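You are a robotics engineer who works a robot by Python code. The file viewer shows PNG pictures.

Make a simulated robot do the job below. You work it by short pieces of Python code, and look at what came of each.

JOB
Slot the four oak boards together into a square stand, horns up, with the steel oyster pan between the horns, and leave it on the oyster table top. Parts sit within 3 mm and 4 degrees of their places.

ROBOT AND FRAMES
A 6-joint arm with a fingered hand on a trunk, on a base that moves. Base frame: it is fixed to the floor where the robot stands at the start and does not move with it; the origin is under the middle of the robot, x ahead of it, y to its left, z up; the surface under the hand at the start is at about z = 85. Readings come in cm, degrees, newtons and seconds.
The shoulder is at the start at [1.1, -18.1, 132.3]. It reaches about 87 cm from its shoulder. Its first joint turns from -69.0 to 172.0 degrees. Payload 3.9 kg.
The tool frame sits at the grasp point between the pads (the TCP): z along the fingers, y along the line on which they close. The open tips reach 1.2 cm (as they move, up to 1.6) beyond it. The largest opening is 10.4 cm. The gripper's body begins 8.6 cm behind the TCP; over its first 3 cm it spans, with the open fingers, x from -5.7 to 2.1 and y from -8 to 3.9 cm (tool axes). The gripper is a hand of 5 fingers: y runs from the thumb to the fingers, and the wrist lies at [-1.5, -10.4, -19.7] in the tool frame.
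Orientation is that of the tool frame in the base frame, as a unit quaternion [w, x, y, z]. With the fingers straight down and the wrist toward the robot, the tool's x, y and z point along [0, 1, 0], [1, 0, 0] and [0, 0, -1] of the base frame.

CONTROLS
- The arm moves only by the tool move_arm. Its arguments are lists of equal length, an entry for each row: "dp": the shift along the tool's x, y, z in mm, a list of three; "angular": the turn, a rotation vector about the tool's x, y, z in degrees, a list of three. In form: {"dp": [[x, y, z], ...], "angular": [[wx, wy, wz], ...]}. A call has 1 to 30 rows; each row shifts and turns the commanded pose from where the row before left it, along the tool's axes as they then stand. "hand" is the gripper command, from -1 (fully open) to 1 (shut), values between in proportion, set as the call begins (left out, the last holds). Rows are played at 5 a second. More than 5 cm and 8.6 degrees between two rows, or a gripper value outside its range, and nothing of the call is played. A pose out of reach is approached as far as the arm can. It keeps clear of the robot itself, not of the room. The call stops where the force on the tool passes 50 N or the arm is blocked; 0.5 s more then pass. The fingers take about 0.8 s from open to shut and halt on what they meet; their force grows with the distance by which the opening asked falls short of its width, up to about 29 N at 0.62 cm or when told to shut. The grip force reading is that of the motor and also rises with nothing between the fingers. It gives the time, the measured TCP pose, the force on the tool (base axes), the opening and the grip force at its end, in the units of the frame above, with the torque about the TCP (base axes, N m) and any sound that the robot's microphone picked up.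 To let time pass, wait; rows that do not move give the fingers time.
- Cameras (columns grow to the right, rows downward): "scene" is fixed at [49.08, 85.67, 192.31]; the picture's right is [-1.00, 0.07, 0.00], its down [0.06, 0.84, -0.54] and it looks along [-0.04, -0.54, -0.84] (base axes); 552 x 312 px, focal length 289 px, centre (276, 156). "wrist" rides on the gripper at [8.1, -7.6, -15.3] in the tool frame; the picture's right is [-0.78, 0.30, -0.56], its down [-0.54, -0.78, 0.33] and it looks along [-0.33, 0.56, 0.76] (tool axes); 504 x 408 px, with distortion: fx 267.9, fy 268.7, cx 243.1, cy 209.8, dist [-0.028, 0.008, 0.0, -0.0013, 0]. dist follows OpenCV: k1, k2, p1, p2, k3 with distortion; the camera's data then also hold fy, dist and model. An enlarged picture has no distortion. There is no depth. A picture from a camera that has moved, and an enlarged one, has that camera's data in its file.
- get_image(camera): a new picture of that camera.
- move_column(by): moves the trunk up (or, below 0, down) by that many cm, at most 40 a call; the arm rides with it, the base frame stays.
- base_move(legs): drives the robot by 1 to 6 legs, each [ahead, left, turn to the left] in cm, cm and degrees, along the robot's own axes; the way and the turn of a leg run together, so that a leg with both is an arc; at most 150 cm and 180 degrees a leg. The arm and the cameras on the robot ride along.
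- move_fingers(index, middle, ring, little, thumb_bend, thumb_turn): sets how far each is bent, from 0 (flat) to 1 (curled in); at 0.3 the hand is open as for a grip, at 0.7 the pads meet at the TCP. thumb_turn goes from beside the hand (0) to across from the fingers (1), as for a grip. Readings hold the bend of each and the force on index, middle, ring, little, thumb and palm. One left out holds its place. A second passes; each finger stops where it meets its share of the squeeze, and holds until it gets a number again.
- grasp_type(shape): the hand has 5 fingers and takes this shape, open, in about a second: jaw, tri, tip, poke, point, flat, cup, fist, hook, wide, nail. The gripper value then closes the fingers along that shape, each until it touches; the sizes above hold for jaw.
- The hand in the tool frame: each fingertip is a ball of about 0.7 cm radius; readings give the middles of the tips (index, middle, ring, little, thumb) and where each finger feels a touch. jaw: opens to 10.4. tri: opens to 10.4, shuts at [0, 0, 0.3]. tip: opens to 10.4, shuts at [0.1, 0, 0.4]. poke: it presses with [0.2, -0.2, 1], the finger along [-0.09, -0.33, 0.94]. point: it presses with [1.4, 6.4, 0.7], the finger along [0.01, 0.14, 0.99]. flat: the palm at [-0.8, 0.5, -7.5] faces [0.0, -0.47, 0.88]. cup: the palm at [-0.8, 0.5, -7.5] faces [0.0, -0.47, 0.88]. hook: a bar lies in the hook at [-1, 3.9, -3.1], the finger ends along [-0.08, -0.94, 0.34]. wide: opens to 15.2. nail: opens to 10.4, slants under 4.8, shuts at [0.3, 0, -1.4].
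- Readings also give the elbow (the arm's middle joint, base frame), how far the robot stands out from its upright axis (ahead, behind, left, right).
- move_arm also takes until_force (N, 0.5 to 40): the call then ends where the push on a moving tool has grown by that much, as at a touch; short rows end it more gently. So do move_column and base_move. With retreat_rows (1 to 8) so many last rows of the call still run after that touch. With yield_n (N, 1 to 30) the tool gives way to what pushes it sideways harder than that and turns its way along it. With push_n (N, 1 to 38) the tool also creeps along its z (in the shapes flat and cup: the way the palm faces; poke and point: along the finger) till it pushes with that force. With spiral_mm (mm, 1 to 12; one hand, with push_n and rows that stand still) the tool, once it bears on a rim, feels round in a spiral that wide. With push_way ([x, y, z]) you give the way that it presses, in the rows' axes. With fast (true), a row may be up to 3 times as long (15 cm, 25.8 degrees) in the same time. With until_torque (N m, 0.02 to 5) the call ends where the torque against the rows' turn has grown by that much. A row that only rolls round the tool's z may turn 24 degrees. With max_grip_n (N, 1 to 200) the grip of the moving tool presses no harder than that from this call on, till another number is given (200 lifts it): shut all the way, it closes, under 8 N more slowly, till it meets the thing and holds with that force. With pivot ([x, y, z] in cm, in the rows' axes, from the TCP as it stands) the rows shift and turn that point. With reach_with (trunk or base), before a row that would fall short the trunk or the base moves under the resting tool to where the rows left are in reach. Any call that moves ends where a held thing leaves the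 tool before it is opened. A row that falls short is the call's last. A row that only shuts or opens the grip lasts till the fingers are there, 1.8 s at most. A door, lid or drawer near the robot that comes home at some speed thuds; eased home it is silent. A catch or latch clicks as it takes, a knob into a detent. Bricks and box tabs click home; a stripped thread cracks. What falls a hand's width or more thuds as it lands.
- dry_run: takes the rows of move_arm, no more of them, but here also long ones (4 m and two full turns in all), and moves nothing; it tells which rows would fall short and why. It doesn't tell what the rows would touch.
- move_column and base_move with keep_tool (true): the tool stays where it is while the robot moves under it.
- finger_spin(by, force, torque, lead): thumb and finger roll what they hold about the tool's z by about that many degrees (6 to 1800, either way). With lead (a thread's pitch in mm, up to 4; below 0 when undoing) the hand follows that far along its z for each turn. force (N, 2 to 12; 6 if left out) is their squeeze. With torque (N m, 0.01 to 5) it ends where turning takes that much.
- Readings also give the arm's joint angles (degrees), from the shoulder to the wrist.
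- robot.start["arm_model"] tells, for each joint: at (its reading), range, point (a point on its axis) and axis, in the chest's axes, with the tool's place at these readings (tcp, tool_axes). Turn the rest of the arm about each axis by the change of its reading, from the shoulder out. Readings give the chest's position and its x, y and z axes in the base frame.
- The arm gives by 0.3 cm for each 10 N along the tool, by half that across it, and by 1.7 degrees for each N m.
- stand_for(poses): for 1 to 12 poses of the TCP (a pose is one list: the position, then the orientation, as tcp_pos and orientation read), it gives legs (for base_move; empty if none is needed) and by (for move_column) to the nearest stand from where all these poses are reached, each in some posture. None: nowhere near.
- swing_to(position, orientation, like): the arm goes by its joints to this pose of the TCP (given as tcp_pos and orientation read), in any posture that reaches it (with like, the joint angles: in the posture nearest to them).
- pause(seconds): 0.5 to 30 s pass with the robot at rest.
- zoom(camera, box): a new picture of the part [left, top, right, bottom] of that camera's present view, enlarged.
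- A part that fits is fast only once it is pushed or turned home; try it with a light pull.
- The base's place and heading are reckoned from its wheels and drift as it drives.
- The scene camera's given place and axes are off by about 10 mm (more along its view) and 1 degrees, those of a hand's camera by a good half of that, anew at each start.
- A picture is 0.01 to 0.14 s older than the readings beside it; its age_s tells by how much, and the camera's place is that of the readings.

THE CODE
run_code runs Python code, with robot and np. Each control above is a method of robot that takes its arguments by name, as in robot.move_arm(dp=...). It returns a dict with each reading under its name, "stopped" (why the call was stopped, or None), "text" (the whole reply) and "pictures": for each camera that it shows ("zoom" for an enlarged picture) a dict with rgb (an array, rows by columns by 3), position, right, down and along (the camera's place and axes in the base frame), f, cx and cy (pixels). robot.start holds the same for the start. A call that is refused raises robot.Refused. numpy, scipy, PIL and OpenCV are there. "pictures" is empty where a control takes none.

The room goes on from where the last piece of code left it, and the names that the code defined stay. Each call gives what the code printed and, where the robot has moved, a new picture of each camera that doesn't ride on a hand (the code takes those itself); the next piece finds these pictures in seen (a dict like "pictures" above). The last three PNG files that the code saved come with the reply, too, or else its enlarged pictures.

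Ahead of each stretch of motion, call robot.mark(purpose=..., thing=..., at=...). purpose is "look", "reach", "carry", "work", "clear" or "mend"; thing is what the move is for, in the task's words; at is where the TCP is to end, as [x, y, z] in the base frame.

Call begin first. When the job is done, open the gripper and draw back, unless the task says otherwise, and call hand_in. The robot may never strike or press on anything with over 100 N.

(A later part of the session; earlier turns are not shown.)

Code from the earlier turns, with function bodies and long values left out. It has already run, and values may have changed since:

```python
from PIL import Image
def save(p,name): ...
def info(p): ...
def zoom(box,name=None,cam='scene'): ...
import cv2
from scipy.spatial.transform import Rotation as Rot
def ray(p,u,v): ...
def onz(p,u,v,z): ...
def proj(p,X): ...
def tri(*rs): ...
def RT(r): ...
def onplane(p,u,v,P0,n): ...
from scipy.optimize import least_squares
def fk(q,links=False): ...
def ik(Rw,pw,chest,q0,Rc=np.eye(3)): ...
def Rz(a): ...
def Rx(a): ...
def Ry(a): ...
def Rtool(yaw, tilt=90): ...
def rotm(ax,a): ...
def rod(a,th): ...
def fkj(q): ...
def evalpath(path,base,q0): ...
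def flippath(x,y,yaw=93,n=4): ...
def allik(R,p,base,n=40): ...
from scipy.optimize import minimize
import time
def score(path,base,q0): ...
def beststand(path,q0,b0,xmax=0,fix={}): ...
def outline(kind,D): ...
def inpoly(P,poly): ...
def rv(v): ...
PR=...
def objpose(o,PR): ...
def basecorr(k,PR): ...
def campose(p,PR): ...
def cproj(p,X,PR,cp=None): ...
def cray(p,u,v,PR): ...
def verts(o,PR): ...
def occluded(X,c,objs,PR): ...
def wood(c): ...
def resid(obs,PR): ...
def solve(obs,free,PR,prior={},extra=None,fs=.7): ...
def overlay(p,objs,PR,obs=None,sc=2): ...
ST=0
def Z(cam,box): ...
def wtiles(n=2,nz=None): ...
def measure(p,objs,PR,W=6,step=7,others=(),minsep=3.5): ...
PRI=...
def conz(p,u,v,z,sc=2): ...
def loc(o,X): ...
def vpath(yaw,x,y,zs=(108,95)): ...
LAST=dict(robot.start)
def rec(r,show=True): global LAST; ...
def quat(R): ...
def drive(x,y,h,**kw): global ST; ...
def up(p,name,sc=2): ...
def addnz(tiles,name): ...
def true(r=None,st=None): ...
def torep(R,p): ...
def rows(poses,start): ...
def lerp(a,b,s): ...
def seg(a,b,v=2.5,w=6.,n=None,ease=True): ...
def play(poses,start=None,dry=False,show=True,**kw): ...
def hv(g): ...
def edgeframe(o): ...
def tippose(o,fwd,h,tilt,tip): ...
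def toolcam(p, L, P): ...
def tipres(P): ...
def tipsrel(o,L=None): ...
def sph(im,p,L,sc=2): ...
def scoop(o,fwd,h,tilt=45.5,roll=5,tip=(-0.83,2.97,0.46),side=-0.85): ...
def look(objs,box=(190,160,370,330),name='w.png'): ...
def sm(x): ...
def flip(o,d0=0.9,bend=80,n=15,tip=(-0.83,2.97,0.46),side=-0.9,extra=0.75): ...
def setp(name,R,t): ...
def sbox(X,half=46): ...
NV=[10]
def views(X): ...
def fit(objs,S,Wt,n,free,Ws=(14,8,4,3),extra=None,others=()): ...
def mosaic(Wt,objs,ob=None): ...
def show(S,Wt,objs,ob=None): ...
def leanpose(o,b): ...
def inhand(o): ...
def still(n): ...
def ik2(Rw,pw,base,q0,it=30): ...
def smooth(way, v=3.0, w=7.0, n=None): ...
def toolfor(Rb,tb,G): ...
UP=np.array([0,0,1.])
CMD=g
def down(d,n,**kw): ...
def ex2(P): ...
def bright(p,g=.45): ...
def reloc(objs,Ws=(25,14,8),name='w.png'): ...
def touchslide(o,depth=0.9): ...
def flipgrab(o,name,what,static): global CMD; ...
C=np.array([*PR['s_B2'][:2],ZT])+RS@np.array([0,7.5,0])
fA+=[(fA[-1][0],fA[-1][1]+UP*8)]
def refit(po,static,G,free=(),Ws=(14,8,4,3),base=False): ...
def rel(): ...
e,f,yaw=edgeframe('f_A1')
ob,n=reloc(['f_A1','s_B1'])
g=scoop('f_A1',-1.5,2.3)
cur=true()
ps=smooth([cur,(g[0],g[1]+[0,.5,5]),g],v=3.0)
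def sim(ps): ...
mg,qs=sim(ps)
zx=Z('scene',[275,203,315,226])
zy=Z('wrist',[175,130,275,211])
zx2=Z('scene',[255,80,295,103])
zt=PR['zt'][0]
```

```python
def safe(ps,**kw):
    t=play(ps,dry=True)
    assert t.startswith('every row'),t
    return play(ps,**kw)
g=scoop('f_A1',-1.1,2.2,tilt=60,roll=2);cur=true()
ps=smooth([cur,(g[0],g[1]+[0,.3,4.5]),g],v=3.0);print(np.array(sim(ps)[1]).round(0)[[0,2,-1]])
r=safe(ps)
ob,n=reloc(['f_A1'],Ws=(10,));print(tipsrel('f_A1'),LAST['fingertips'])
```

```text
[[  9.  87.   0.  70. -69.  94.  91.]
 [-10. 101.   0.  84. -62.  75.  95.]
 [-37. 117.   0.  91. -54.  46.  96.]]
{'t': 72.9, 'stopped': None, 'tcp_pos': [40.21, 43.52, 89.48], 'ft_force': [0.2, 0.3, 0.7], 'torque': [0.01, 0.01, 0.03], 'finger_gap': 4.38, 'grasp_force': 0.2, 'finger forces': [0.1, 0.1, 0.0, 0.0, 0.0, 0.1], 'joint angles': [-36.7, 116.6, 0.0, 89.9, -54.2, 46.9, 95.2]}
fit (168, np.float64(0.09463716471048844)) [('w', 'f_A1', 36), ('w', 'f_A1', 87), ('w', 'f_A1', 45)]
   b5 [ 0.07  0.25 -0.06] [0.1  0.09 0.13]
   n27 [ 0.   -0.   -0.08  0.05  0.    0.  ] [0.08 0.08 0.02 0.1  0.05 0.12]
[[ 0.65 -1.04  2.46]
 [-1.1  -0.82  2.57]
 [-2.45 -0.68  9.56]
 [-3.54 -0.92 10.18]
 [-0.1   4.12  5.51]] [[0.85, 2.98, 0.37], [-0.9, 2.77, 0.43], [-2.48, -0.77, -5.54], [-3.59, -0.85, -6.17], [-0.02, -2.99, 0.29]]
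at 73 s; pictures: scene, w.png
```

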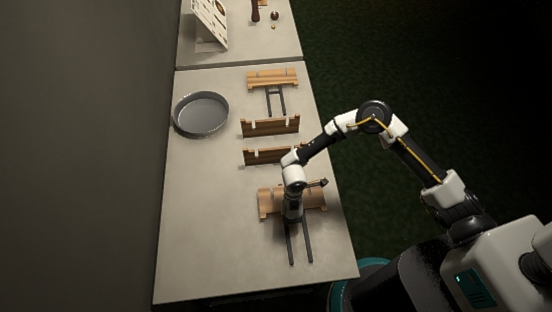

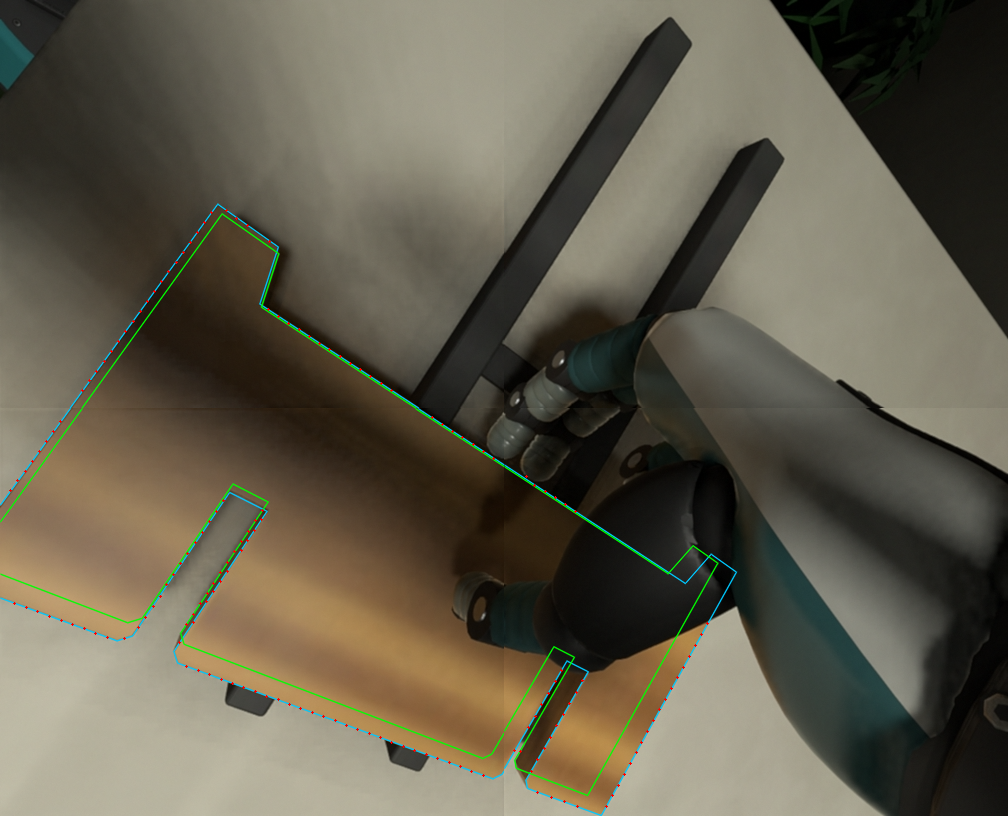

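```python
def seenpose(n):
    R,t=true();v=PR[n];cam=t+R@np.array([8.1,-7.6,-15.3]);Rn=rv(v[3:]);return Rn@R,cam+v[:3]+Rn@(t-cam)
def scoopA(o,n):
    tp=(-0.86,2.9,0.44)
    key=[(60,-1.0,1.6,2),(60,-0.85,1.05,2),(58.5,-0.6,0.82,2),(57,-0.35,0.74,2),(55,-0.1,0.72,2.2),(53,0.15,0.72,2.5),(51,0.35,0.73,3),(49,0.55,0.75,3.5),(47,0.72,0.78,4.3),(45.5,0.85,0.82,5)]
    ps=[scoop(o,d,h,tilt=th,roll=ro,tip=tp) for th,d,h,ro in key]
    r=play(ps,start=seenpose(n),until_force=8);print(r.get('touch'));print(tipsrel(o)[[0,1,4]])
scoopA('f_A1',n)
S,Wt,n=views(PR['f_A1'][:2].tolist()+[88]);old=PR['f_A1'].copy();ob=fit(['f_A1'],S,Wt,n,['f_A1'],Ws=(8,4,3));print(old)
look(['f_A1'])
```

```text
{'t': 75.4, 'stopped': None, 'tcp_pos': [39.93, 42.24, 88.21], 'ft_force': [0.5, 0.4, -0.9], 'torque': [-0.06, 0.0, -0.02], 'finger_gap': 4.42, 'grasp_force': 0.0, 'finger forces': [0.4, 0.1, 0.0, 0.1, 0.0, 0.0], 'joint angles': [-40.9, 125.6, 0.0, 94.6, -72.2, 41.1, 117.1]}
[[0.95, 2.85, -1.04], None, None, None, None]
[[ 0.85  0.79  0.58]
 [-0.88  0.97  0.85]
 [ 0.35  4.97  4.91]]
fit (261, np.float64(0.09292704903085891)) [('s', 'f_A1', 79), ('w', 'f_A1', 61), ('w', 'f_A1', 74), ('w', 'f_A1', 47)]
   f_A1 [40.61 34.16  2.57] [0.01 0.01 0.07]
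   n28 [-0.06 -0.03 -0.04 -0.01  0.03  0.03] [0.02 0.03 0.02 0.08 0.05 0.07]
[40.62 34.17  2.59]
at 75 s; pictures: scene, w.png
```

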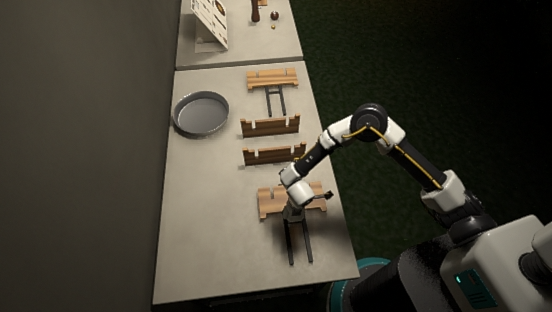

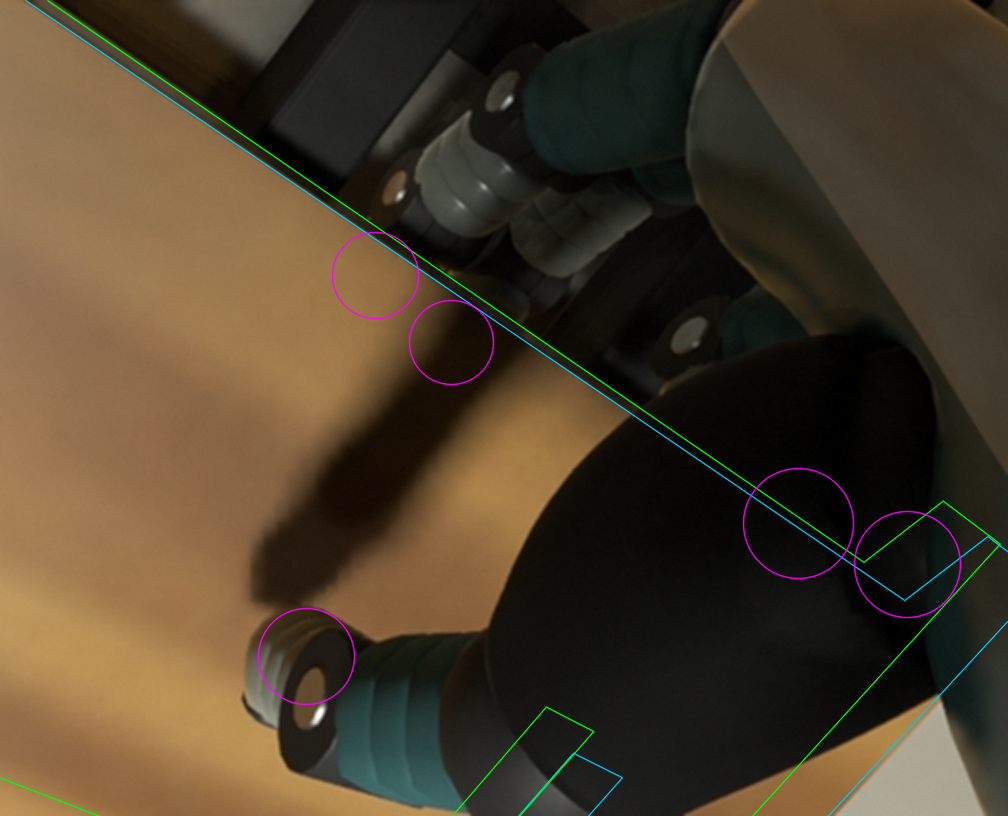

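```python
def flipgrab(o,what,static):
    global CMD
    fp=flip(o,side=-0.8,tip=(-0.86,2.9,0.44))
    robot.mark(purpose='work',thing='tip the %s upright'%what,at=fp[-1][1].round(1).tolist())
    r=safe(fp);CMD=fp[-1]
    po='p_'+o[2:];setp(po,*leanpose(o,80))
    S,Wt,n=views(PR[po][:3]+[0,0,6]);ob=fit([po]+static,S,Wt,n,[po]);inhand(po)
    R,t=objpose(po,PR);R2,t2=leanpose(o,80)
    if np.linalg.norm(t-t2)>.5 or Rot.from_matrix(R@R2.T).magnitude()>.06 or sum(len(x[2]) for x in ob if x[1]==po)<100:
        show(S,Wt,[po]+static,ob);print('unexpected');return
    robot.mark(purpose='reach',thing=what,at=CMD[1].round(1).tolist())
    r=rec(robot.move_arm(**still(1),hand=hv(0.7)));print(r.get('touch'))
    setp(po,*leanpose(o,89))
    S,Wt,n=views(PR[po][:3]+[0,0,6]);ob=fit([po]+static,S,Wt,n,[po]);show(S,Wt,[po]+static,ob);return inhand(po)
G=flipgrab('f_A1','third oak board (slots down)',['s_B1'])
```

```text
{'t': 79.4, 'stopped': None, 'tcp_pos': [40.47, 33.2, 95.92], 'ft_force': [-0.2, -0.1, -0.2], 'torque': [-0.02, 0.0, 0.02], 'finger_gap': 4.41, 'grasp_force': 0.1, 'finger forces': [0.0, 0.2, 0.0, 0.0, 0.1, 0.0], 'joint angles': [-35.9, 104.0, 0.0, 57.0, -22.9, 82.9, 56.2]}
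fit (313, np.float64(0.14394638576187369)) [('s', 'p_A1', 127), ('s', 's_B1', 44), ('w', 'p_A1', 68), ('w', 'p_A1', 40), ('w', 's_B1', 10), ('w', 'p_A1', 24)]
   p_A1 [40.67 33.4  86.94 -9.95 -0.16  3.14] [0.02 0.02 0.05 0.06 0.11 0.06]
   n29 [-0.17  0.01  0.06  0.06  0.06  0.01] [0.04 0.04 0.05 0.07 0.1  0.08]
  board euler [ 3.15 -9.95  0.11] origin [40.67 33.4  86.94]  TCP in board [-0.12 -1.49  8.85]  tool z in board [-0.    0.17 -0.99] tool x [-1.    0.02  0.  ]
{'t': 81.0, 'stopped': None, 'tcp_pos': [40.45, 33.17, 95.88], 'ft_force': [0.3, 0.3, 0.8], 'torque': [0.01, 0.02, -0.05], 'finger_gap': 0.91, 'grasp_force': 18.7, 'finger forces': [13.0, 9.9, 0.0, 0.0, 22.4, 0.1], 'joint angles': [-36.0, 104.0, 0.0, 57.0, -22.9, 82.8, 56.2]}
[[0.69, 0.53, 0.31], [-0.68, 0.56, 0.17], None, None, [0.01, -0.76, 0.21]]
fit (320, np.float64(0.17744115554847517)) [('s', 'p_A1', 126), ('s', 's_B1', 43), ('w', 'p_A1', 49), ('w', 'p_A1', 55), ('w', 's_B1', 10), ('w', 'p_A1', 37)]
   p_A1 [40.69 33.21 86.83  0.02  0.27  2.19] [0.02 0.02 0.04 0.07 0.11 0.07]
   n30 [-0.19  0.01  0.04  0.    0.11  0.15] [0.03 0.04 0.06 0.07 0.1  0.08]
  board euler [2.19 0.02 0.27] origin [40.69 33.21 86.83]  TCP in board [-0.19  0.22  9.05]  tool z in board [ 0. -0. -1.] tool x [-1.  0. -0.]
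at 81 s; pictures: scene, s.png, w.png
```

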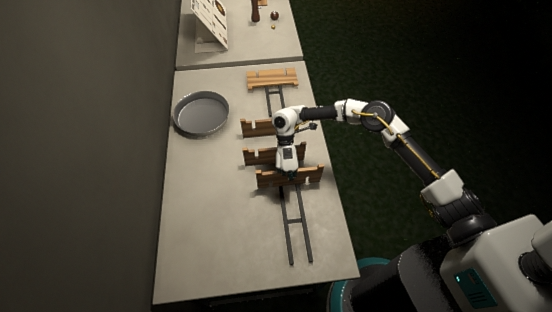

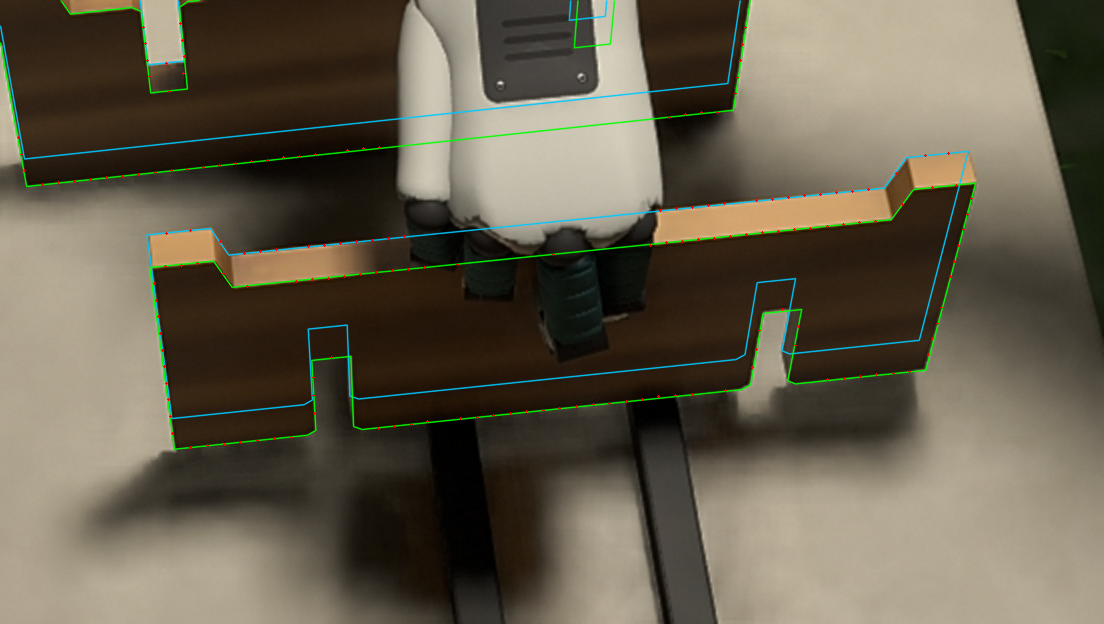

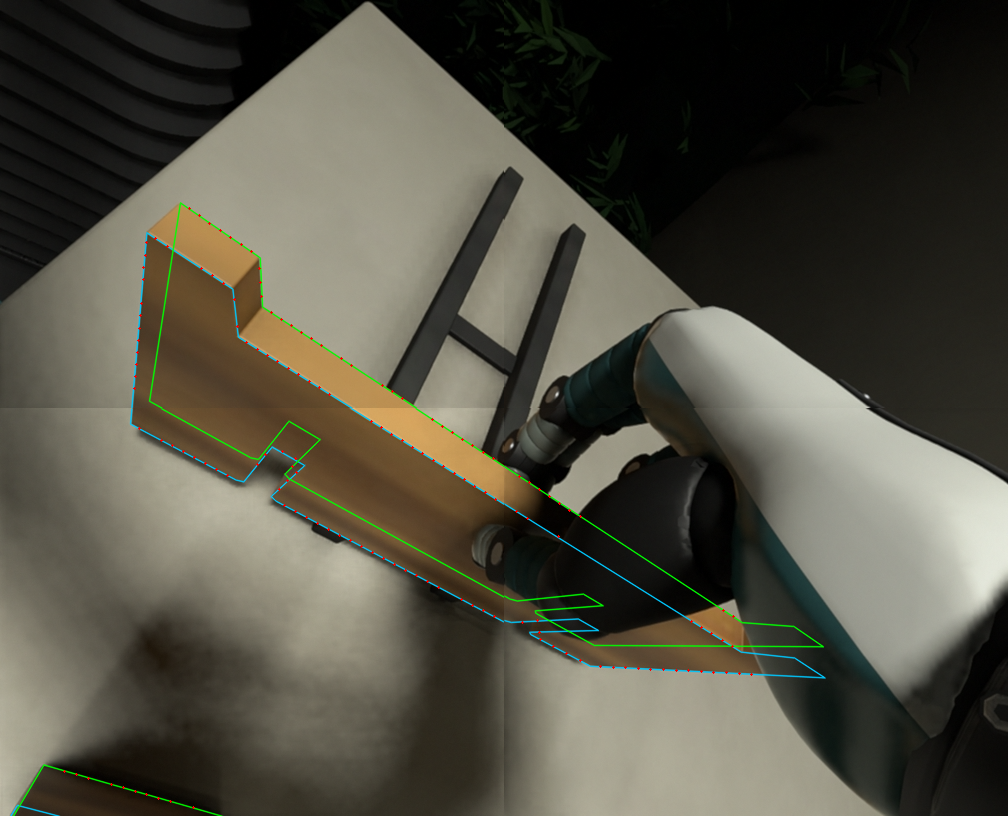

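```python
def slots():
    out={}
    for o in('s_B2','s_B1'):
        R,t=objpose(o,PR);out[o]=[t+R@np.array([s*PR['dims'][5],0,0]) for s in(-1,1)]
    return out
def goalA(i,flipd=False):
    s=slots();a,b=s['s_B2'][i],s['s_B1'][i];d=b-a;yaw=np.degrees(np.arctan2(d[1],d[0]))-180+(180 if flipd else 0)
    return Rz(yaw),(a+b)/2
gA=goalA(1);print(gA[1],Rot.from_matrix(gA[0]).as_euler('ZXY',degrees=True))
place=[toolfor(gA[0],gA[1]+UP*z,G) for z in(14.5,8,0)];print(place[0])
def shifted(pose,b):  # pose to take now so that it becomes `pose` once the base stands at b
    x,y,h=LAST['robot x, y, heading'];R,p=torep(*pose);Rr=Rz(h-b[2]);R2,p2=Rr@R,Rr@(p-[b[0],b[1],0])+[x,y,0]
    Rb,tb=basecorr(ST,PR);return Rb@R2,Rb@p2+tb
for b in[(-4.7,67.6,10.4),(-5,68,8),(-5,70,10),(-5,66,12)]:
    mg,qs=score([torep(*p) for p in place],(*b,-12),[-20,106,0,58,-38,40,143]);print(b,mg,np.array(qs).round(0)[[0,2]].tolist())
    g=shifted(place[0],b);cur=true()
    ps=smooth([cur,(cur[0],cur[1]+[1,0,6]),(Rz(-12)@cur[0],cur[1]+[4,-.5,12.5]),g],v=3,w=7.5);mg,qs=sim(ps);print('   ',len(ps),g[1],mg,np.array(qs)[:,1].round(0),np.array(qs)[:,3].round(0))
```

```text
[53.54 14.11 85.03] [-87.36   0.     0.  ]
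(array([[-0.04,  1.  , -0.  ],
       [ 1.  ,  0.04, -0.  ],
       [-0.  , -0.  , -1.  ]]), array([ 53.75,  14.31, 108.58]))
(-4.7, 67.6, 10.4) 24.596861529741766 [[-19.0, 110.0, 0.0, 56.0, -42.0, 49.0, 147.0], [-40.0, 107.0, 0.0, 61.0, -22.0, 29.0, 132.0]]
    19 [ 53.74  28.09 108.58] 23.492216752740703 [103. 104. 105. 107. 109. 110. 111. 111. 111. 111. 111. 110. 110. 109. 109. 109. 109. 109. 110.] [58. 57. 56. 55. 53. 50. 49. 49. 49. 49. 49. 50. 51. 52. 53. 54. 55. 55. 56.]
(-5, 68, 8) 18.65056116672009 [[-28.0, 115.0, 0.0, 54.0, -30.0, 47.0, 142.0], [-47.0, 113.0, 0.0, 60.0, -8.0, 28.0, 124.0]]
    19 [ 56.11  30.34 108.58] 23.15783853740888 [103. 104. 105. 107. 108. 110. 111. 112. 112. 112. 112. 112. 112. 112. 112. 113. 114. 115. 115.] [58. 57. 56. 55. 53. 51. 49. 48. 48. 48. 49. 50. 51. 52. 52. 53. 54. 54. 54.]
(-5, 70, 10) 19.148449109704142 [[-26.0, 112.0, 0.0, 49.0, -32.0, 50.0, 139.0], [-47.0, 109.0, 0.0, 56.0, -8.0, 31.0, 122.0]]
    19 [ 54.55  26.15 108.58] 22.698309595701225 [103. 104. 105. 107. 109. 110. 111. 111. 112. 111. 111. 111. 111. 111. 111. 111. 111. 112. 112.] [58. 57. 56. 55. 53. 50. 49. 48. 48. 48. 48. 48. 48. 49. 49. 49. 49. 49. 49.]
(-5, 66, 12) 19.089566926857984 [[-12.0, 107.0, 0.0, 58.0, -52.0, 51.0, 153.0], [-34.0, 103.0, 0.0, 62.0, -35.0, 30.0, 141.0]]
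    20 [ 52.57  28.   108.58] 19.10901091022974 [103. 104. 105. 106. 108. 110. 111. 111. 111. 111. 110. 109. 109. 108. 107. 107. 106. 106. 106. 107.] [58. 57. 56. 55. 53. 51. 49. 49. 49. 49. 50. 51. 52. 53. 54. 55. 56. 57. 58. 58.]
at 81 s; pictures: none, as the robot has not moved
```

```python
b=(-4.7,67.6,10.4);g=shifted(place[0],b);cur=true()
ps=smooth([cur,(cur[0],cur[1]+[1,0,6]),(Rz(-12)@cur[0],cur[1]+[4,-.5,12.5]),g],v=3,w=7.5)
robot.mark(purpose='carry',thing='third oak board (slots down)',at=place[2][1].round(1).tolist())
r=safe(ps);r=drive(*b)
def refit(po,static,G,free=(),Ws=(14,8,4,3),base=False):
    Rt,tt=true();setp(po,Rt@G[0],tt+Rt@G[1]);k='b%d'%ST
    S,Wt,n=views(PR[po][:3]+[0,0,6]);S=[Z('scene',sbox(PR[po][:3]+[0,0,6],68))]+S+[Z('scene',sbox(C+[0,0,6],56))]
    fr=[po]+list(free);tie=None
    if base:
        PRI[k]=(PR[k].copy(),np.array([1.5,1.5,1.5]));fr.append(k)
        def tie(P):
            R,t=RT(LAST);Rb,tb=basecorr(ST,P);R,t=Rb@R,Rb@t+tb;Ro,to=objpose(po,P)
            return np.r_[(to-t-R@G[1])/.2,Rot.from_matrix(Ro.T@R@G[0]).as_rotvec(degrees=True)/1.5]
    ob=fit([po]+static,S,Wt,n,fr,Ws=Ws,extra=tie);show(S,Wt,[po]+static,ob);return inhand(po),ob,n
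G,ob,n=refit('p_A1',['s_B2','s_B1'],G,base=True,Ws=(20,14,8,4,3))
```

```text
{'t': 85.3, 'stopped': 'stopped in row 19: the held thing left the tool; the commanded pose is now the measured one', 'tcp_pos': [53.34, 28.09, 108.76], 'ft_force': [0.3, 0.4, 0.5], 'torque': [-0.01, -0.02, -0.02], 'finger_gap': 0.54, 'grasp_force': 0.0, 'finger forces': [0.0, 0.0, 0.1, 0.0, 0.0, 0.0], 'joint angles': [-19.7, 109.5, 0.0, 54.4, -37.7, 51.5, 139.0]}
{'t': 87.6, 'stopped': None, 'tcp_pos': [53.26, 14.49, 108.83], 'ft_force': [0.2, -0.5, -0.1], 'torque': [0.0, 0.02, 0.0], 'finger_gap': 0.55, 'grasp_force': 0.0, 'finger forces': [0.0, 0.0, 0.0, 0.0, 0.1, 0.0], 'joint angles': [-19.4, 109.4, 0.0, 54.7, -38.2, 51.4, 139.1]}
base [-4.47, 68.04, 10.4]
fit (100, np.float64(0.5078385676470603)) [('s', 'p_A1', 17), ('s', 's_B2', 8), ('s', 's_B1', 1), ('s', 'p_A1', 8), ('s', 's_B2', 5), ('s', 'p_A1', 17), ('s', 's_B2', 10), ('s', 's_B1', 5), ('w', 'p_A1', 6), ('w', 's_B2', 4), ('w', 's_B1', 18), ('w', 'p_A1', 1)]
   p_A1 [ 52.55  14.54  99.67   0.82  -1.57 -88.89] [0.03 0.23 0.19 0.65 0.7  0.15]
   b6 [-0.06  0.88 -4.54] [0.1  0.11 0.17]
   n31 [ 0.06  0.    0.08  0.   -0.08  0.01] [0.08 0.08 0.06 0.12 0.12 0.12]
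  board euler [-88.89   1.52  -0.49] origin [52.55 14.54 99.67]  TCP in board [-0.09  0.84  9.14]  tool z in board [-0.01 -0.03 -1.  ] tool x [-1.   -0.05  0.01]
at 88 s; pictures: scene, s.png, w.png
```

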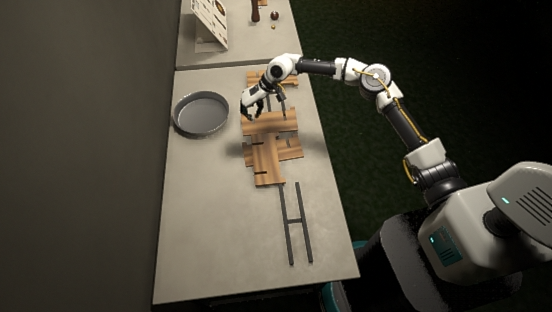

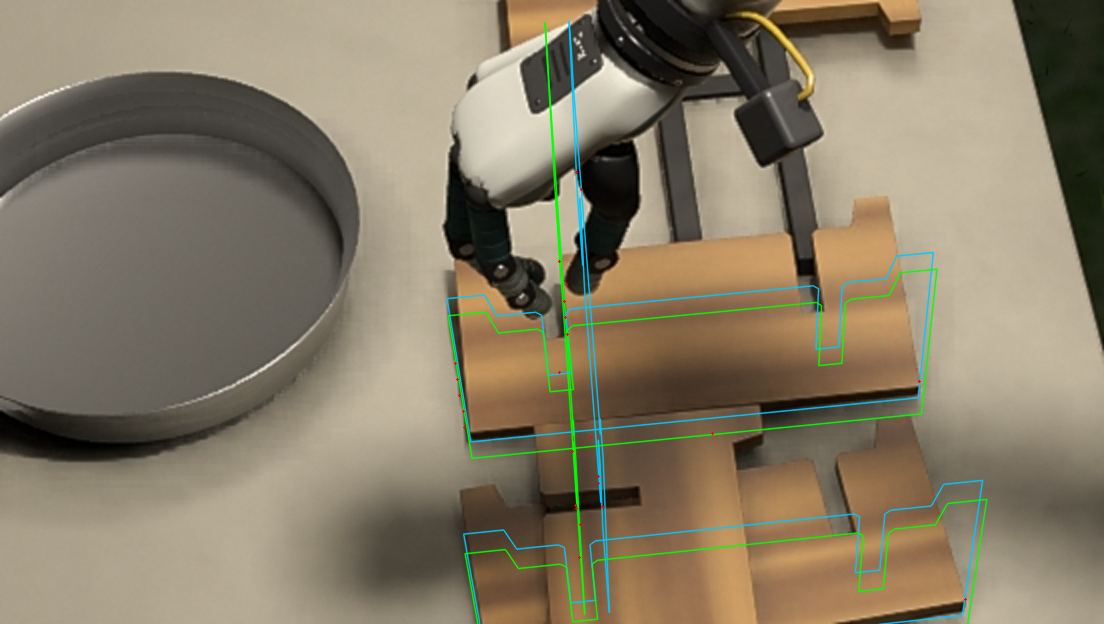

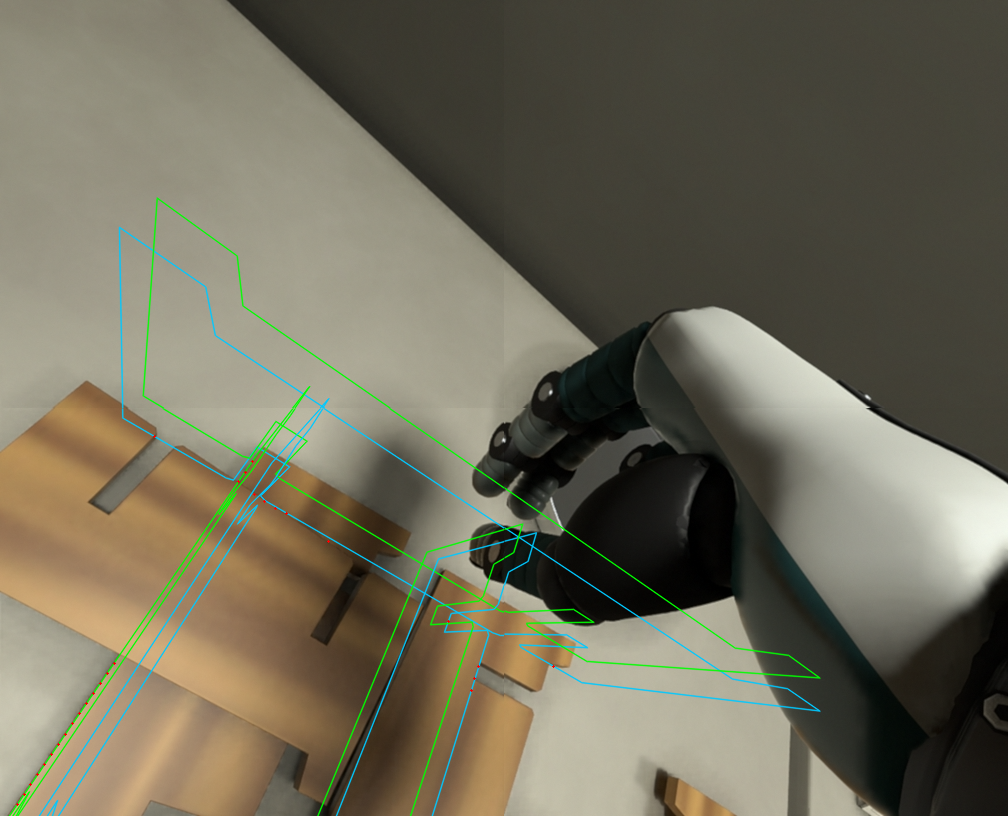

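```python
PR['b6']=PR['b5'].copy()
print(r['text'])
Sa=Z('scene',[226,92,322,146]);Sb=Z('scene',[226,132,322,192]);up(Sa,'s.png');up(Sb,'h.png')
NV[0]+=1;n='n%d'%NV[0];Wt=wtiles(2);addnz(Wt,n);Image.fromarray(np.vstack([np.hstack([bright(p,.8) for p in Wt[:2]]),np.hstack([bright(p,.8) for p in Wt[2:]])])).save('w.png')
```

```text
t: 87.6
tcp_pos: [53.26, 14.49, 108.83]
orientation: [0.0, 0.654, 0.756, 0.0]
ft_force: [0.2, -0.5, -0.1]
torque: [0.0, 0.02, 0.0]
finger_gap: 0.55
grasp_force: 0.0
shape: tri
bend: [0.66, 0.67, 0.95, 0.96, 0.68, 1.0]
finger forces: [0.0, 0.0, 0.0, 0.0, 0.1, 0.0]
fingertips: [[0.93, 1.1, 0.38], [-0.94, 1.11, 0.33], [-2.49, -0.69, -5.51], [-3.61, -0.86, -6.2], [-0.1, -1.16, 0.24]]
joint angles: [-19.4, 109.4, 0.0, 54.7, -38.2, 51.4, 139.1]
elbow: [13.87, 21.4, 129.39]
trunk travel left (down, up): [-30.9, 14.8]
robot x, y, heading: [-4.47, 68.04, 10.4]
stands out: [52.4, 31.9, 28.4, 74.2]
chest position: [-5.9, 67.2, 120.43]
chest axes: [[0.9817, 0.1808, -0.0597], [-0.1808, 0.9835, 0.0044], [0.0595, 0.0065, 0.9982]]
at 88 s; pictures: s.png, h.png, w.png
```

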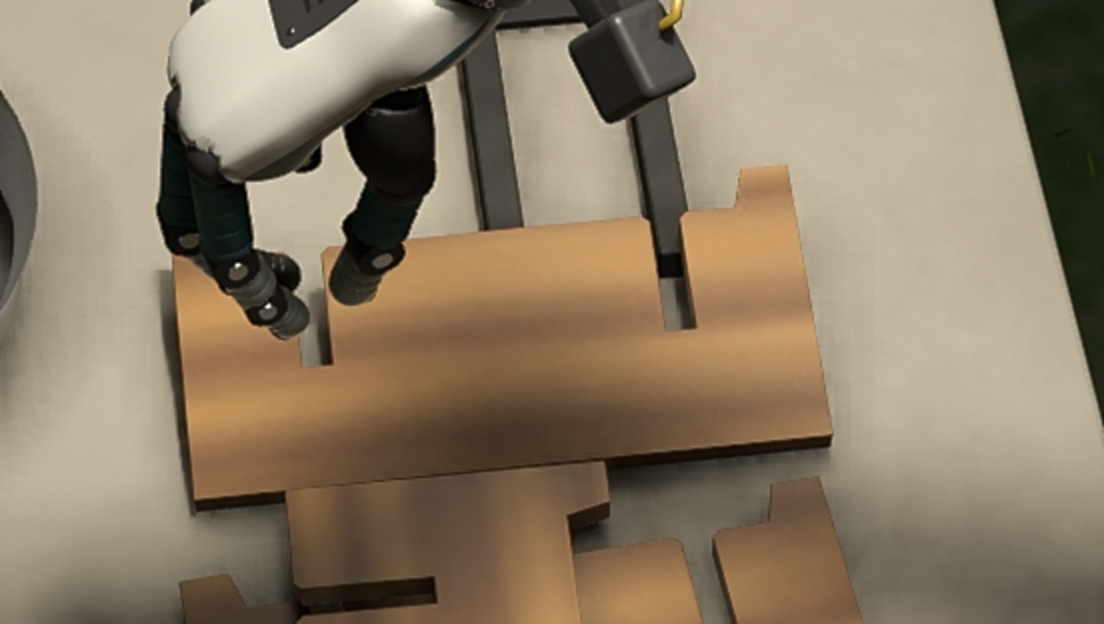

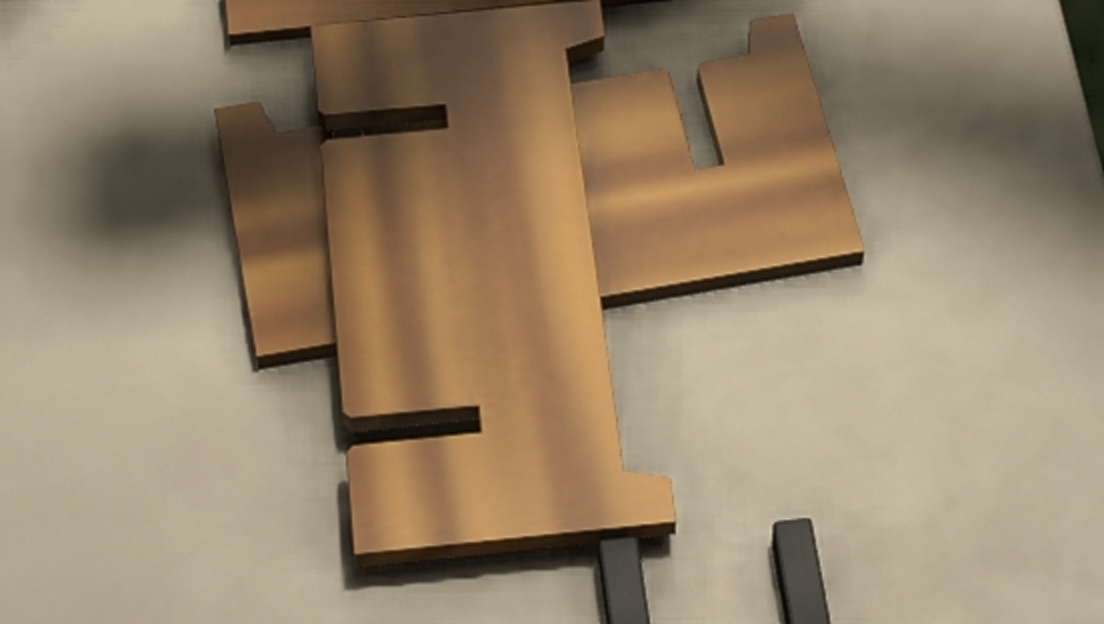

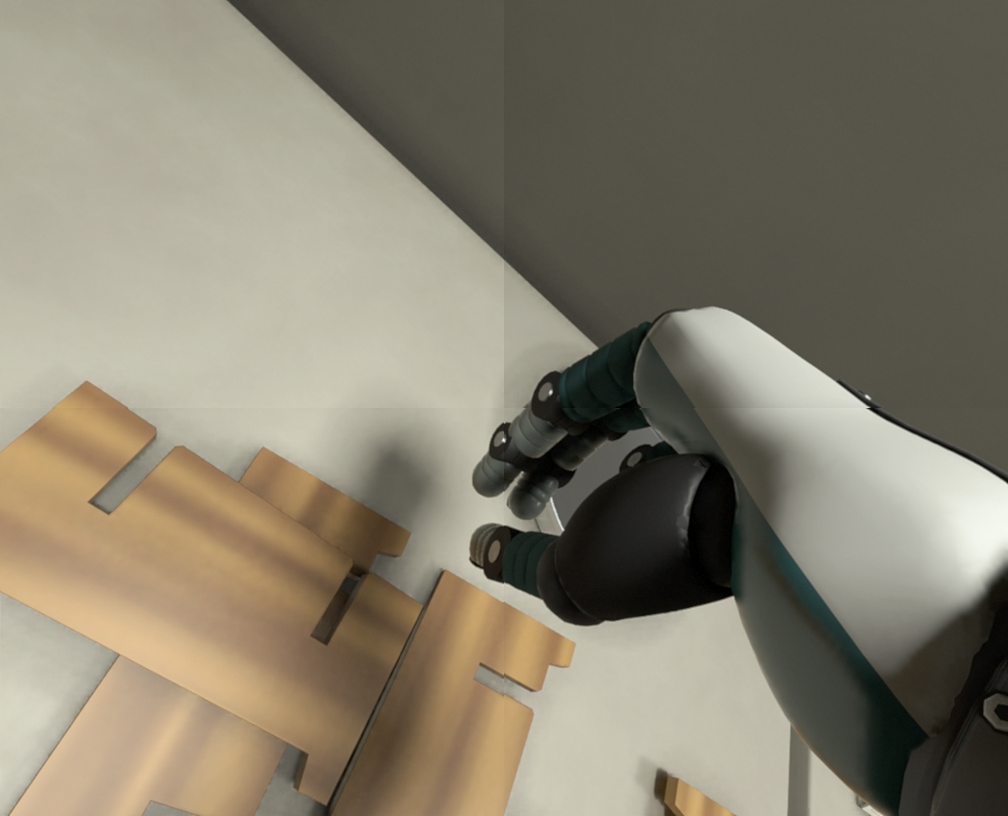

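```python
def posefrom(p,pts,kind,R0,t0):
    # pts: (x,z,face y, u,v) in 2x picture
    def f(x):
        R=rv(x[3:]);return np.concatenate([cproj(p,R@np.array([a,y,b])+x[:3],PR)[0]-np.array([u,v])/2+.25 for a,b,y,u,v in pts]+[[(x[2]-t0[2])*5],(Rot.from_matrix(R@R0.T).as_rotvec(degrees=True)[:2])*1.])
    s=least_squares(f,np.r_[t0,Rot.from_matrix(R0).as_rotvec(degrees=True)]);print(s.fun.round(1));return s.x
# horns toward -y: R=Rz(yaw)@Rx(90): local y -> up
PR['p_B2']=posefrom(Sa,[(13,0,.6,196,500),(-13,0,.6,832,434),(-13,12.8,.6,787,165)],'B',Rz(2)@Rx(81),np.array([46,6,85.6]))
PR['p_B1']=posefrom(Sb,[(13,0,.6,257,355),(-13,0,.6,863,252),(-13,12.8,.6,794,14),(13,12.8,.6,214,109)],'B',Rz(5)@Rx(90),np.array([45,21,85.63]))
PR['p_A1']=posefrom(Sb,[(13,0,.6,356,555),(13,12.8,.6,675,521),(-13,0,.6,311,26)],'A',Rz(-90)@Rx(90),np.array([53,19,86.85])) if False else posefrom(Sb,[(-13,0,.6,356,555),(-13,12.8,.6,675,521),(13,0,.6,311,26)],'A',Rz(-90)@Rx(90),np.array([53,19,86.85]))
OBJ=['p_B2','p_B1','p_A1'];PRI['b6']=(PR['b5'].copy(),np.array([1.,1,1]))
for W in(6,4):
    ob=sum([measure(p,OBJ,PR,W) for p in(Sa,Sb)],[]);solve(ob,OBJ,PR,PRI,extra=lambda P:np.r_[(P['p_B1'][2]-85.63)/.02,(P['p_B2'][2]-85.62)/.03,(P['p_A1'][2]-86.9)/.1])
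wf=Z('wrist',[0,0,504,408])
for W in(20,10):
    o2=measure(wf,OBJ,PR,W,step=8);solve(o2,['b6'],PR,PRI,fs=W/4)
ob=fit(OBJ,[Sa,Sb],Wt,n,OBJ+['b6'],Ws=(6,4,3),extra=lambda P:np.r_[(P['p_B1'][2]-85.63)/.02]);show([Sb],Wt,OBJ,ob)
for o in OBJ:
    R,t=objpose(o,PR);print(o,'origin',t,'x',R[:,0].round(3),'z(horns)',R[:,2].round(3),'centre',t+R@[0,0,5.5],'edge',t+R@[0,0,11])
Image.fromarray(overlay(Sa,OBJ,PR,ob)).save('h.png')
```

```text
[-0.6 -0.1  0.8 -0.4 -0.2  0.4 -0.3 -0.6  0.2]
[-0.6  0.4  0.7 -0.2 -0.3  0.2  0.3 -0.4 -0.3  0.2 -0.1]
[-0.7 -0.2  0.9  0.2 -0.2 -0.1 -0.3 -0.1  0.2]
fit (577, np.float64(0.15862721354272724)) [('s', 'p_B2', 113), ('s', 'p_B1', 25), ('s', 'p_A1', 43), ('s', 'p_B2', 16), ('s', 'p_B1', 81), ('s', 'p_A1', 125), ('w', 'p_A1', 4), ('w', 'p_B2', 23), ('w', 'p_B1', 38), ('w', 'p_A1', 94), ('w', 'p_B2', 15)]
   p_B2 [46.35  5.57 85.51 79.12  2.07  2.35] [0.02 0.05 0.07 0.25 0.13 0.38]
   p_B1 [45.49 21.45 85.62 89.96  5.64  5.61] [0.02 0.02 0.02 0.19 0.11 0.24]
   p_A1 [ 55.11  20.1   86.8   70.29 -67.64 -67.78] [0.01 0.02 0.04 0.21 0.17 0.16]
   b6 [ 0.03  0.41 -0.11] [0.11 0.1  0.14]
   n32 [-0.    0.    0.08 -0.02 -0.05 -0.  ] [0.08 0.08 0.04 0.09 0.11 0.12]
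p_B2 origin [46.35  5.57 85.51] x [ 1.    0.05 -0.  ] z(horns) [ 0.05 -0.98  0.19] centre [46.63  0.17 86.54] edge [46.9  -5.22 87.58]
p_B1 origin [45.49 21.45 85.62] x [ 0.99  0.12 -0.  ] z(horns) [ 0.12 -0.99 -0.  ] centre [46.18 15.99 85.61] edge [46.86 10.53 85.61]
p_A1 origin [55.11 20.1  86.8 ] x [ 0.04 -1.   -0.  ] z(horns) [-1.   -0.04  0.  ] centre [49.62 19.9  86.8 ] edge [44.12 19.69 86.81]
at 88 s; pictures: s.png, w.png, h.png
```

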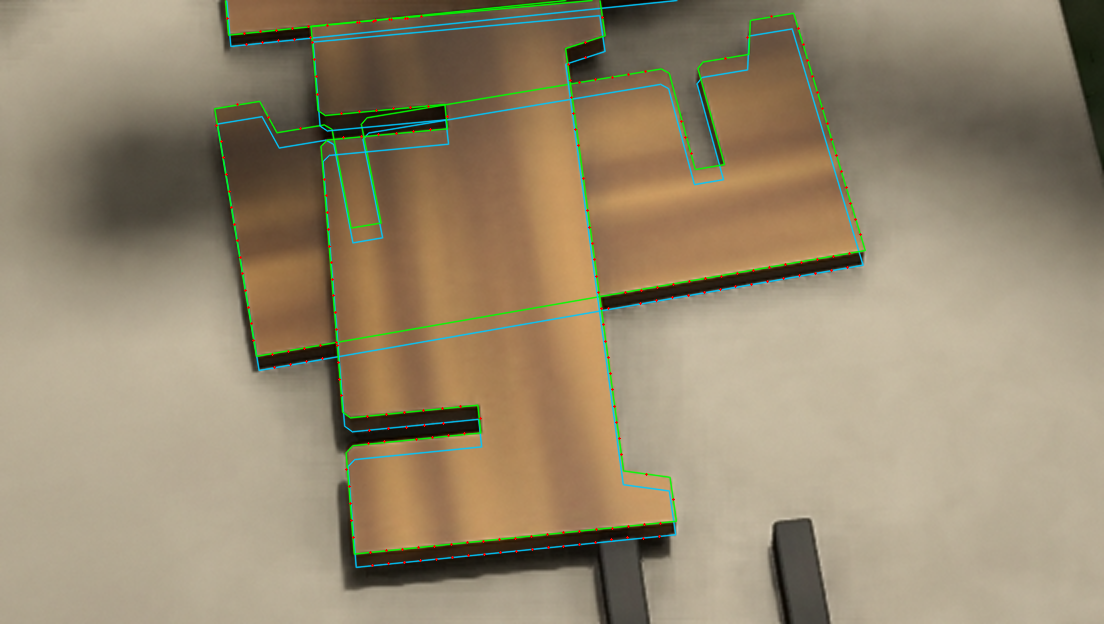

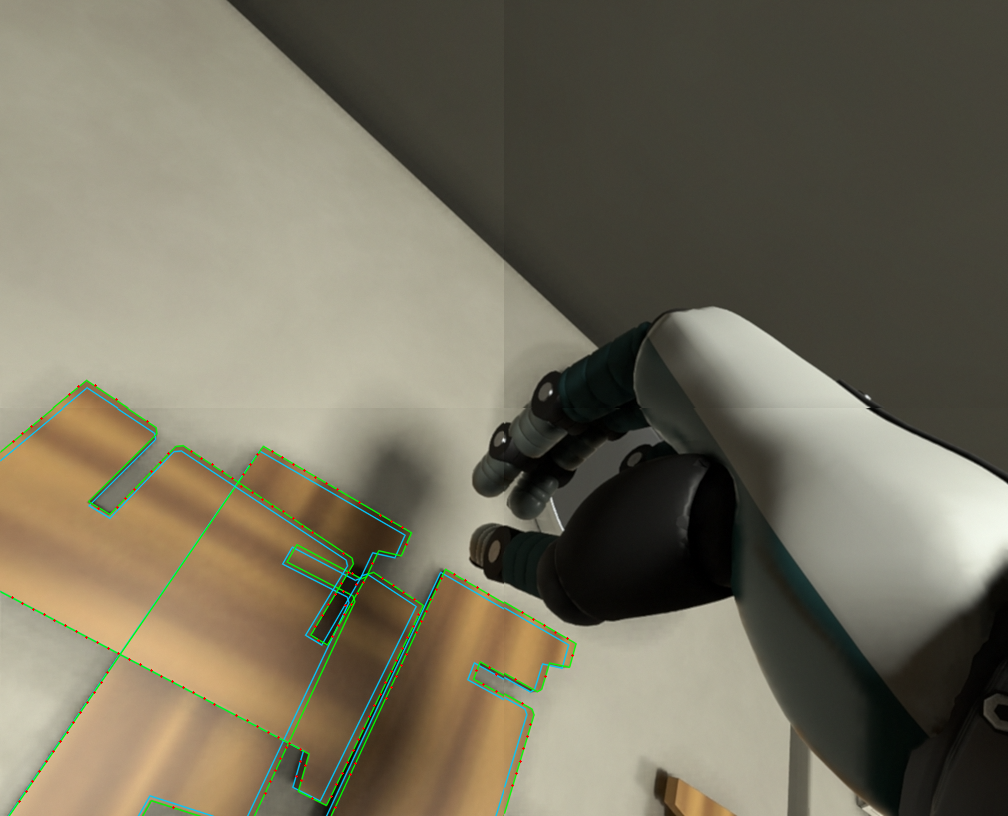

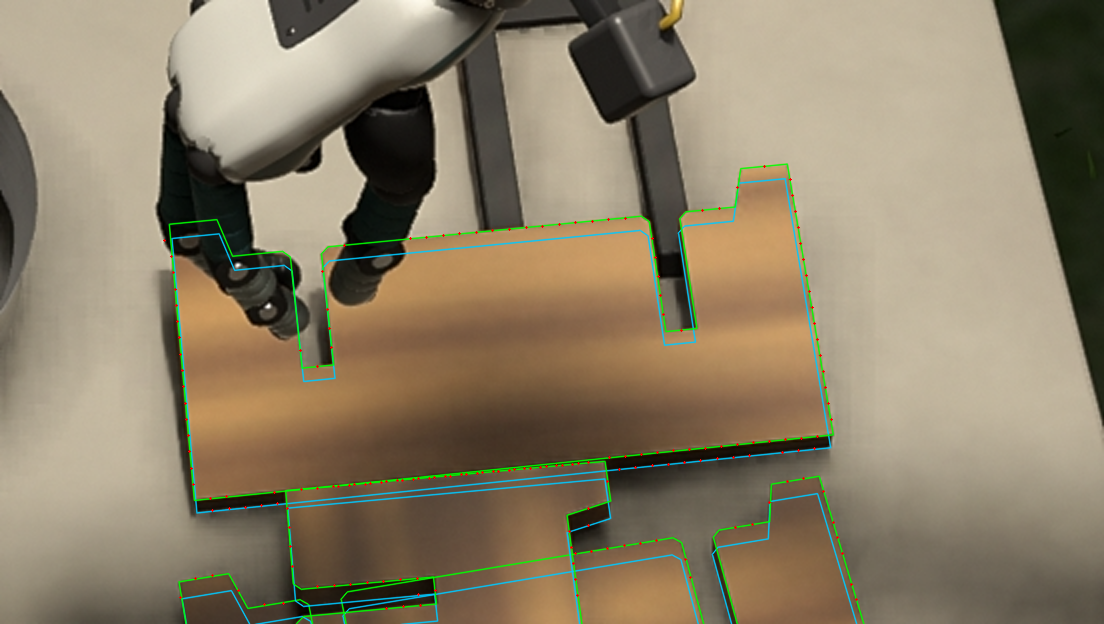

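```python
def flippath2(x,y,yaw,n=4,lift=3):
    f=-Rz(yaw)@np.array([1.,0,0]);out=[]
    for s in np.linspace(0,1,n):
        b=np.radians(80*s);out.append((Rtool(yaw,46+44*s),np.array([x,y,88])+f*(2.6+9*(1-np.cos(b))/.826)+UP*8*np.sin(b)))
    out.append((out[-1][0],out[-1][1]+UP*lift));return out
P2=flippath2(43,-5.3,272.6)
T=time.time()
for q0,b0 in [([-40,125,0,98,-70,44,-60],(-4,35,10,-12)),([-40,125,0,98,-40,60,-60],(-4,10,45,-12)),([-40,125,0,90,-10,60,-100],(-4,55,-10,-12)),([-40,125,0,98,-40,60,-20],(-4,-25,80,-12))]:
    b,(mg,qs)=beststand(P2,q0,b0,fix={3:-12},xmax=-1);print(b,round(mg,1));print(np.array(qs).round(0),time.time()-T)
```

```text
[ -5.47  47.53  11.83 -12.  ] 19.6
[[ -46.  105.    0.   55.  -41.   62. -124.]
 [ -20.  100.    0.   70.  -81.   70.  -99.]
 [ -17.  107.    0.   86.  -95.   74.  -78.]
 [ -29.  127.    0.   97.  -94.   70.  -55.]
 [ -23.  126.    0.   97.  -94.   74.  -59.]] 3.3916380405426025
[-24.15 -15.8   66.56 -12.  ] 2.4
[[-21.  92.   0.  75. -75.  63. -45.]
 [-32. 110.   0.  73. -66.  68. -42.]
 [-46. 129.   0.  64. -53.  75. -43.]
 [-63. 145.   0.  43. -43.  91. -48.]
 [-60. 144.   0.  43. -45.  94. -48.]] 8.453141212463379
[ -3.66  48.66   9.75 -12.  ] 19.8
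[[ -46.  106.    0.   56.  -41.   61. -126.]
 [ -20.  100.    0.   71.  -81.   69. -100.]
 [ -16.  106.    0.   87.  -96.   74.  -79.]
 [ -28.  127.    0.   99.  -96.   70.  -55.]
 [ -22.  126.    0.   99.  -95.   74.  -59.]] 12.322320461273193
[-17.35 -27.59  73.94 -12.  ] -2.5
[[-17.  91.   0.  84. -84.  64. -26.]
 [-35. 117.   0.  79. -61.  63. -28.]
 [-49. 135.   0.  66. -45.  75. -33.]
 [-68. 149.   0.  36. -35.  97. -42.]
 [-65. 149.   0.  37. -37. 100. -42.]] 16.575687408447266
at 88 s; pictures: none, as the robot has not moved
```

```python
q0=np.array([-35,112,0,65,-15,30,130.]);p0=np.array([47,-63.])
BEST={}
for ry in range(-10,321,30):
    def f(p): return -score([(Rtool(ry),np.array([p[0],p[1],z])) for z in(94,108,87)],(0,0,0,-12),q0)[0]
    s=minimize(f,p0,method='Nelder-Mead',options=dict(maxfev=50,initial_simplex=p0+np.array([[0,0],[4,0],[0,5]])))
    mg,qs=score([(Rtool(ry),np.array([*s.x,z])) for z in(94,108,87)],(0,0,0,-12),q0);print(ry,s.x,round(mg),np.array(qs).round(0)[[1,2]].tolist())
    BEST[ry]=(s.x,qs[0]);q0=qs[0];Rr=Rtool(ry);Rn=Rtool(ry+30);wv=np.array([-1.5,-10.4,-19.7]);p0=s.x+(Rr@wv-Rn@wv)[:2]
```

```text
-10 [ 45.17 -65.24] 22 [[-11.0, 104.0, 0.0, 55.0, -53.0, 53.0, 150.0], [17.0, 67.0, 0.0, 49.0, -96.0, 54.0, 145.0]]
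20 [ 46.26 -52.76] 25 [[-7.0, 104.0, 0.0, 71.0, -47.0, 57.0, 132.0], [13.0, 65.0, 0.0, 64.0, -89.0, 62.0, 129.0]]
50 [ 43.04 -40.57] 29 [[-5.0, 104.0, 0.0, 88.0, -43.0, 62.0, 117.0], [9.0, 62.0, 0.0, 80.0, -86.0, 72.0, 116.0]]
80 [ 36.89 -34.45] 29 [[-2.0, 103.0, 0.0, 97.0, -41.0, 74.0, 99.0], [6.0, 60.0, 0.0, 90.0, -83.0, 86.0, 99.0]]
110 [ 29.48 -30.6 ] 26 [[2.0, 101.0, 0.0, 108.0, -43.0, 87.0, 85.0], [-40.0, 109.0, 0.0, 105.0, -38.0, 54.0, 58.0]]
140 [ 22.78 -27.31] 23 [[0.0, 108.0, 0.0, 121.0, -42.0, 92.0, 66.0], [-43.0, 117.0, 0.0, 116.0, -48.0, 56.0, 47.0]]
170 [ 20.32 -28.67] 19 [[-3.0, 120.0, 0.0, 125.0, -45.0, 96.0, 39.0], [-46.0, 128.0, 0.0, 120.0, -55.0, 58.0, 31.0]]
200 [ 25.83 -36.67] 13 [[-8.0, 128.0, 0.0, 113.0, -59.0, 102.0, -0.0], [-47.0, 134.0, 0.0, 109.0, -64.0, 66.0, 4.0]]
230 [ 34.67 -51.66] 18 [[-14.0, 126.0, 0.0, 89.0, -82.0, 97.0, -49.0], [-48.0, 129.0, 0.0, 86.0, -79.0, 68.0, -35.0]]
260 [ 36.84 -57.35] 24 [[-3.0, 115.0, 0.0, 89.0, -102.0, 91.0, -79.0], [-42.0, 121.0, 0.0, 86.0, -100.0, 59.0, -57.0]]
290 [ 41.47 -54.88] 25 [[-0.0, 113.0, 0.0, 92.0, -103.0, 75.0, -102.0], [-41.0, 122.0, 0.0, 90.0, -111.0, 45.0, -72.0]]
320 [ 45.72 -55.18] 32 [[-0.0, 109.0, 0.0, 85.0, -95.0, 59.0, -138.0], [7.0, 71.0, 0.0, 85.0, -132.0, 62.0, -139.0]]
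at 88 s; pictures: none, as the robot has not moved
```

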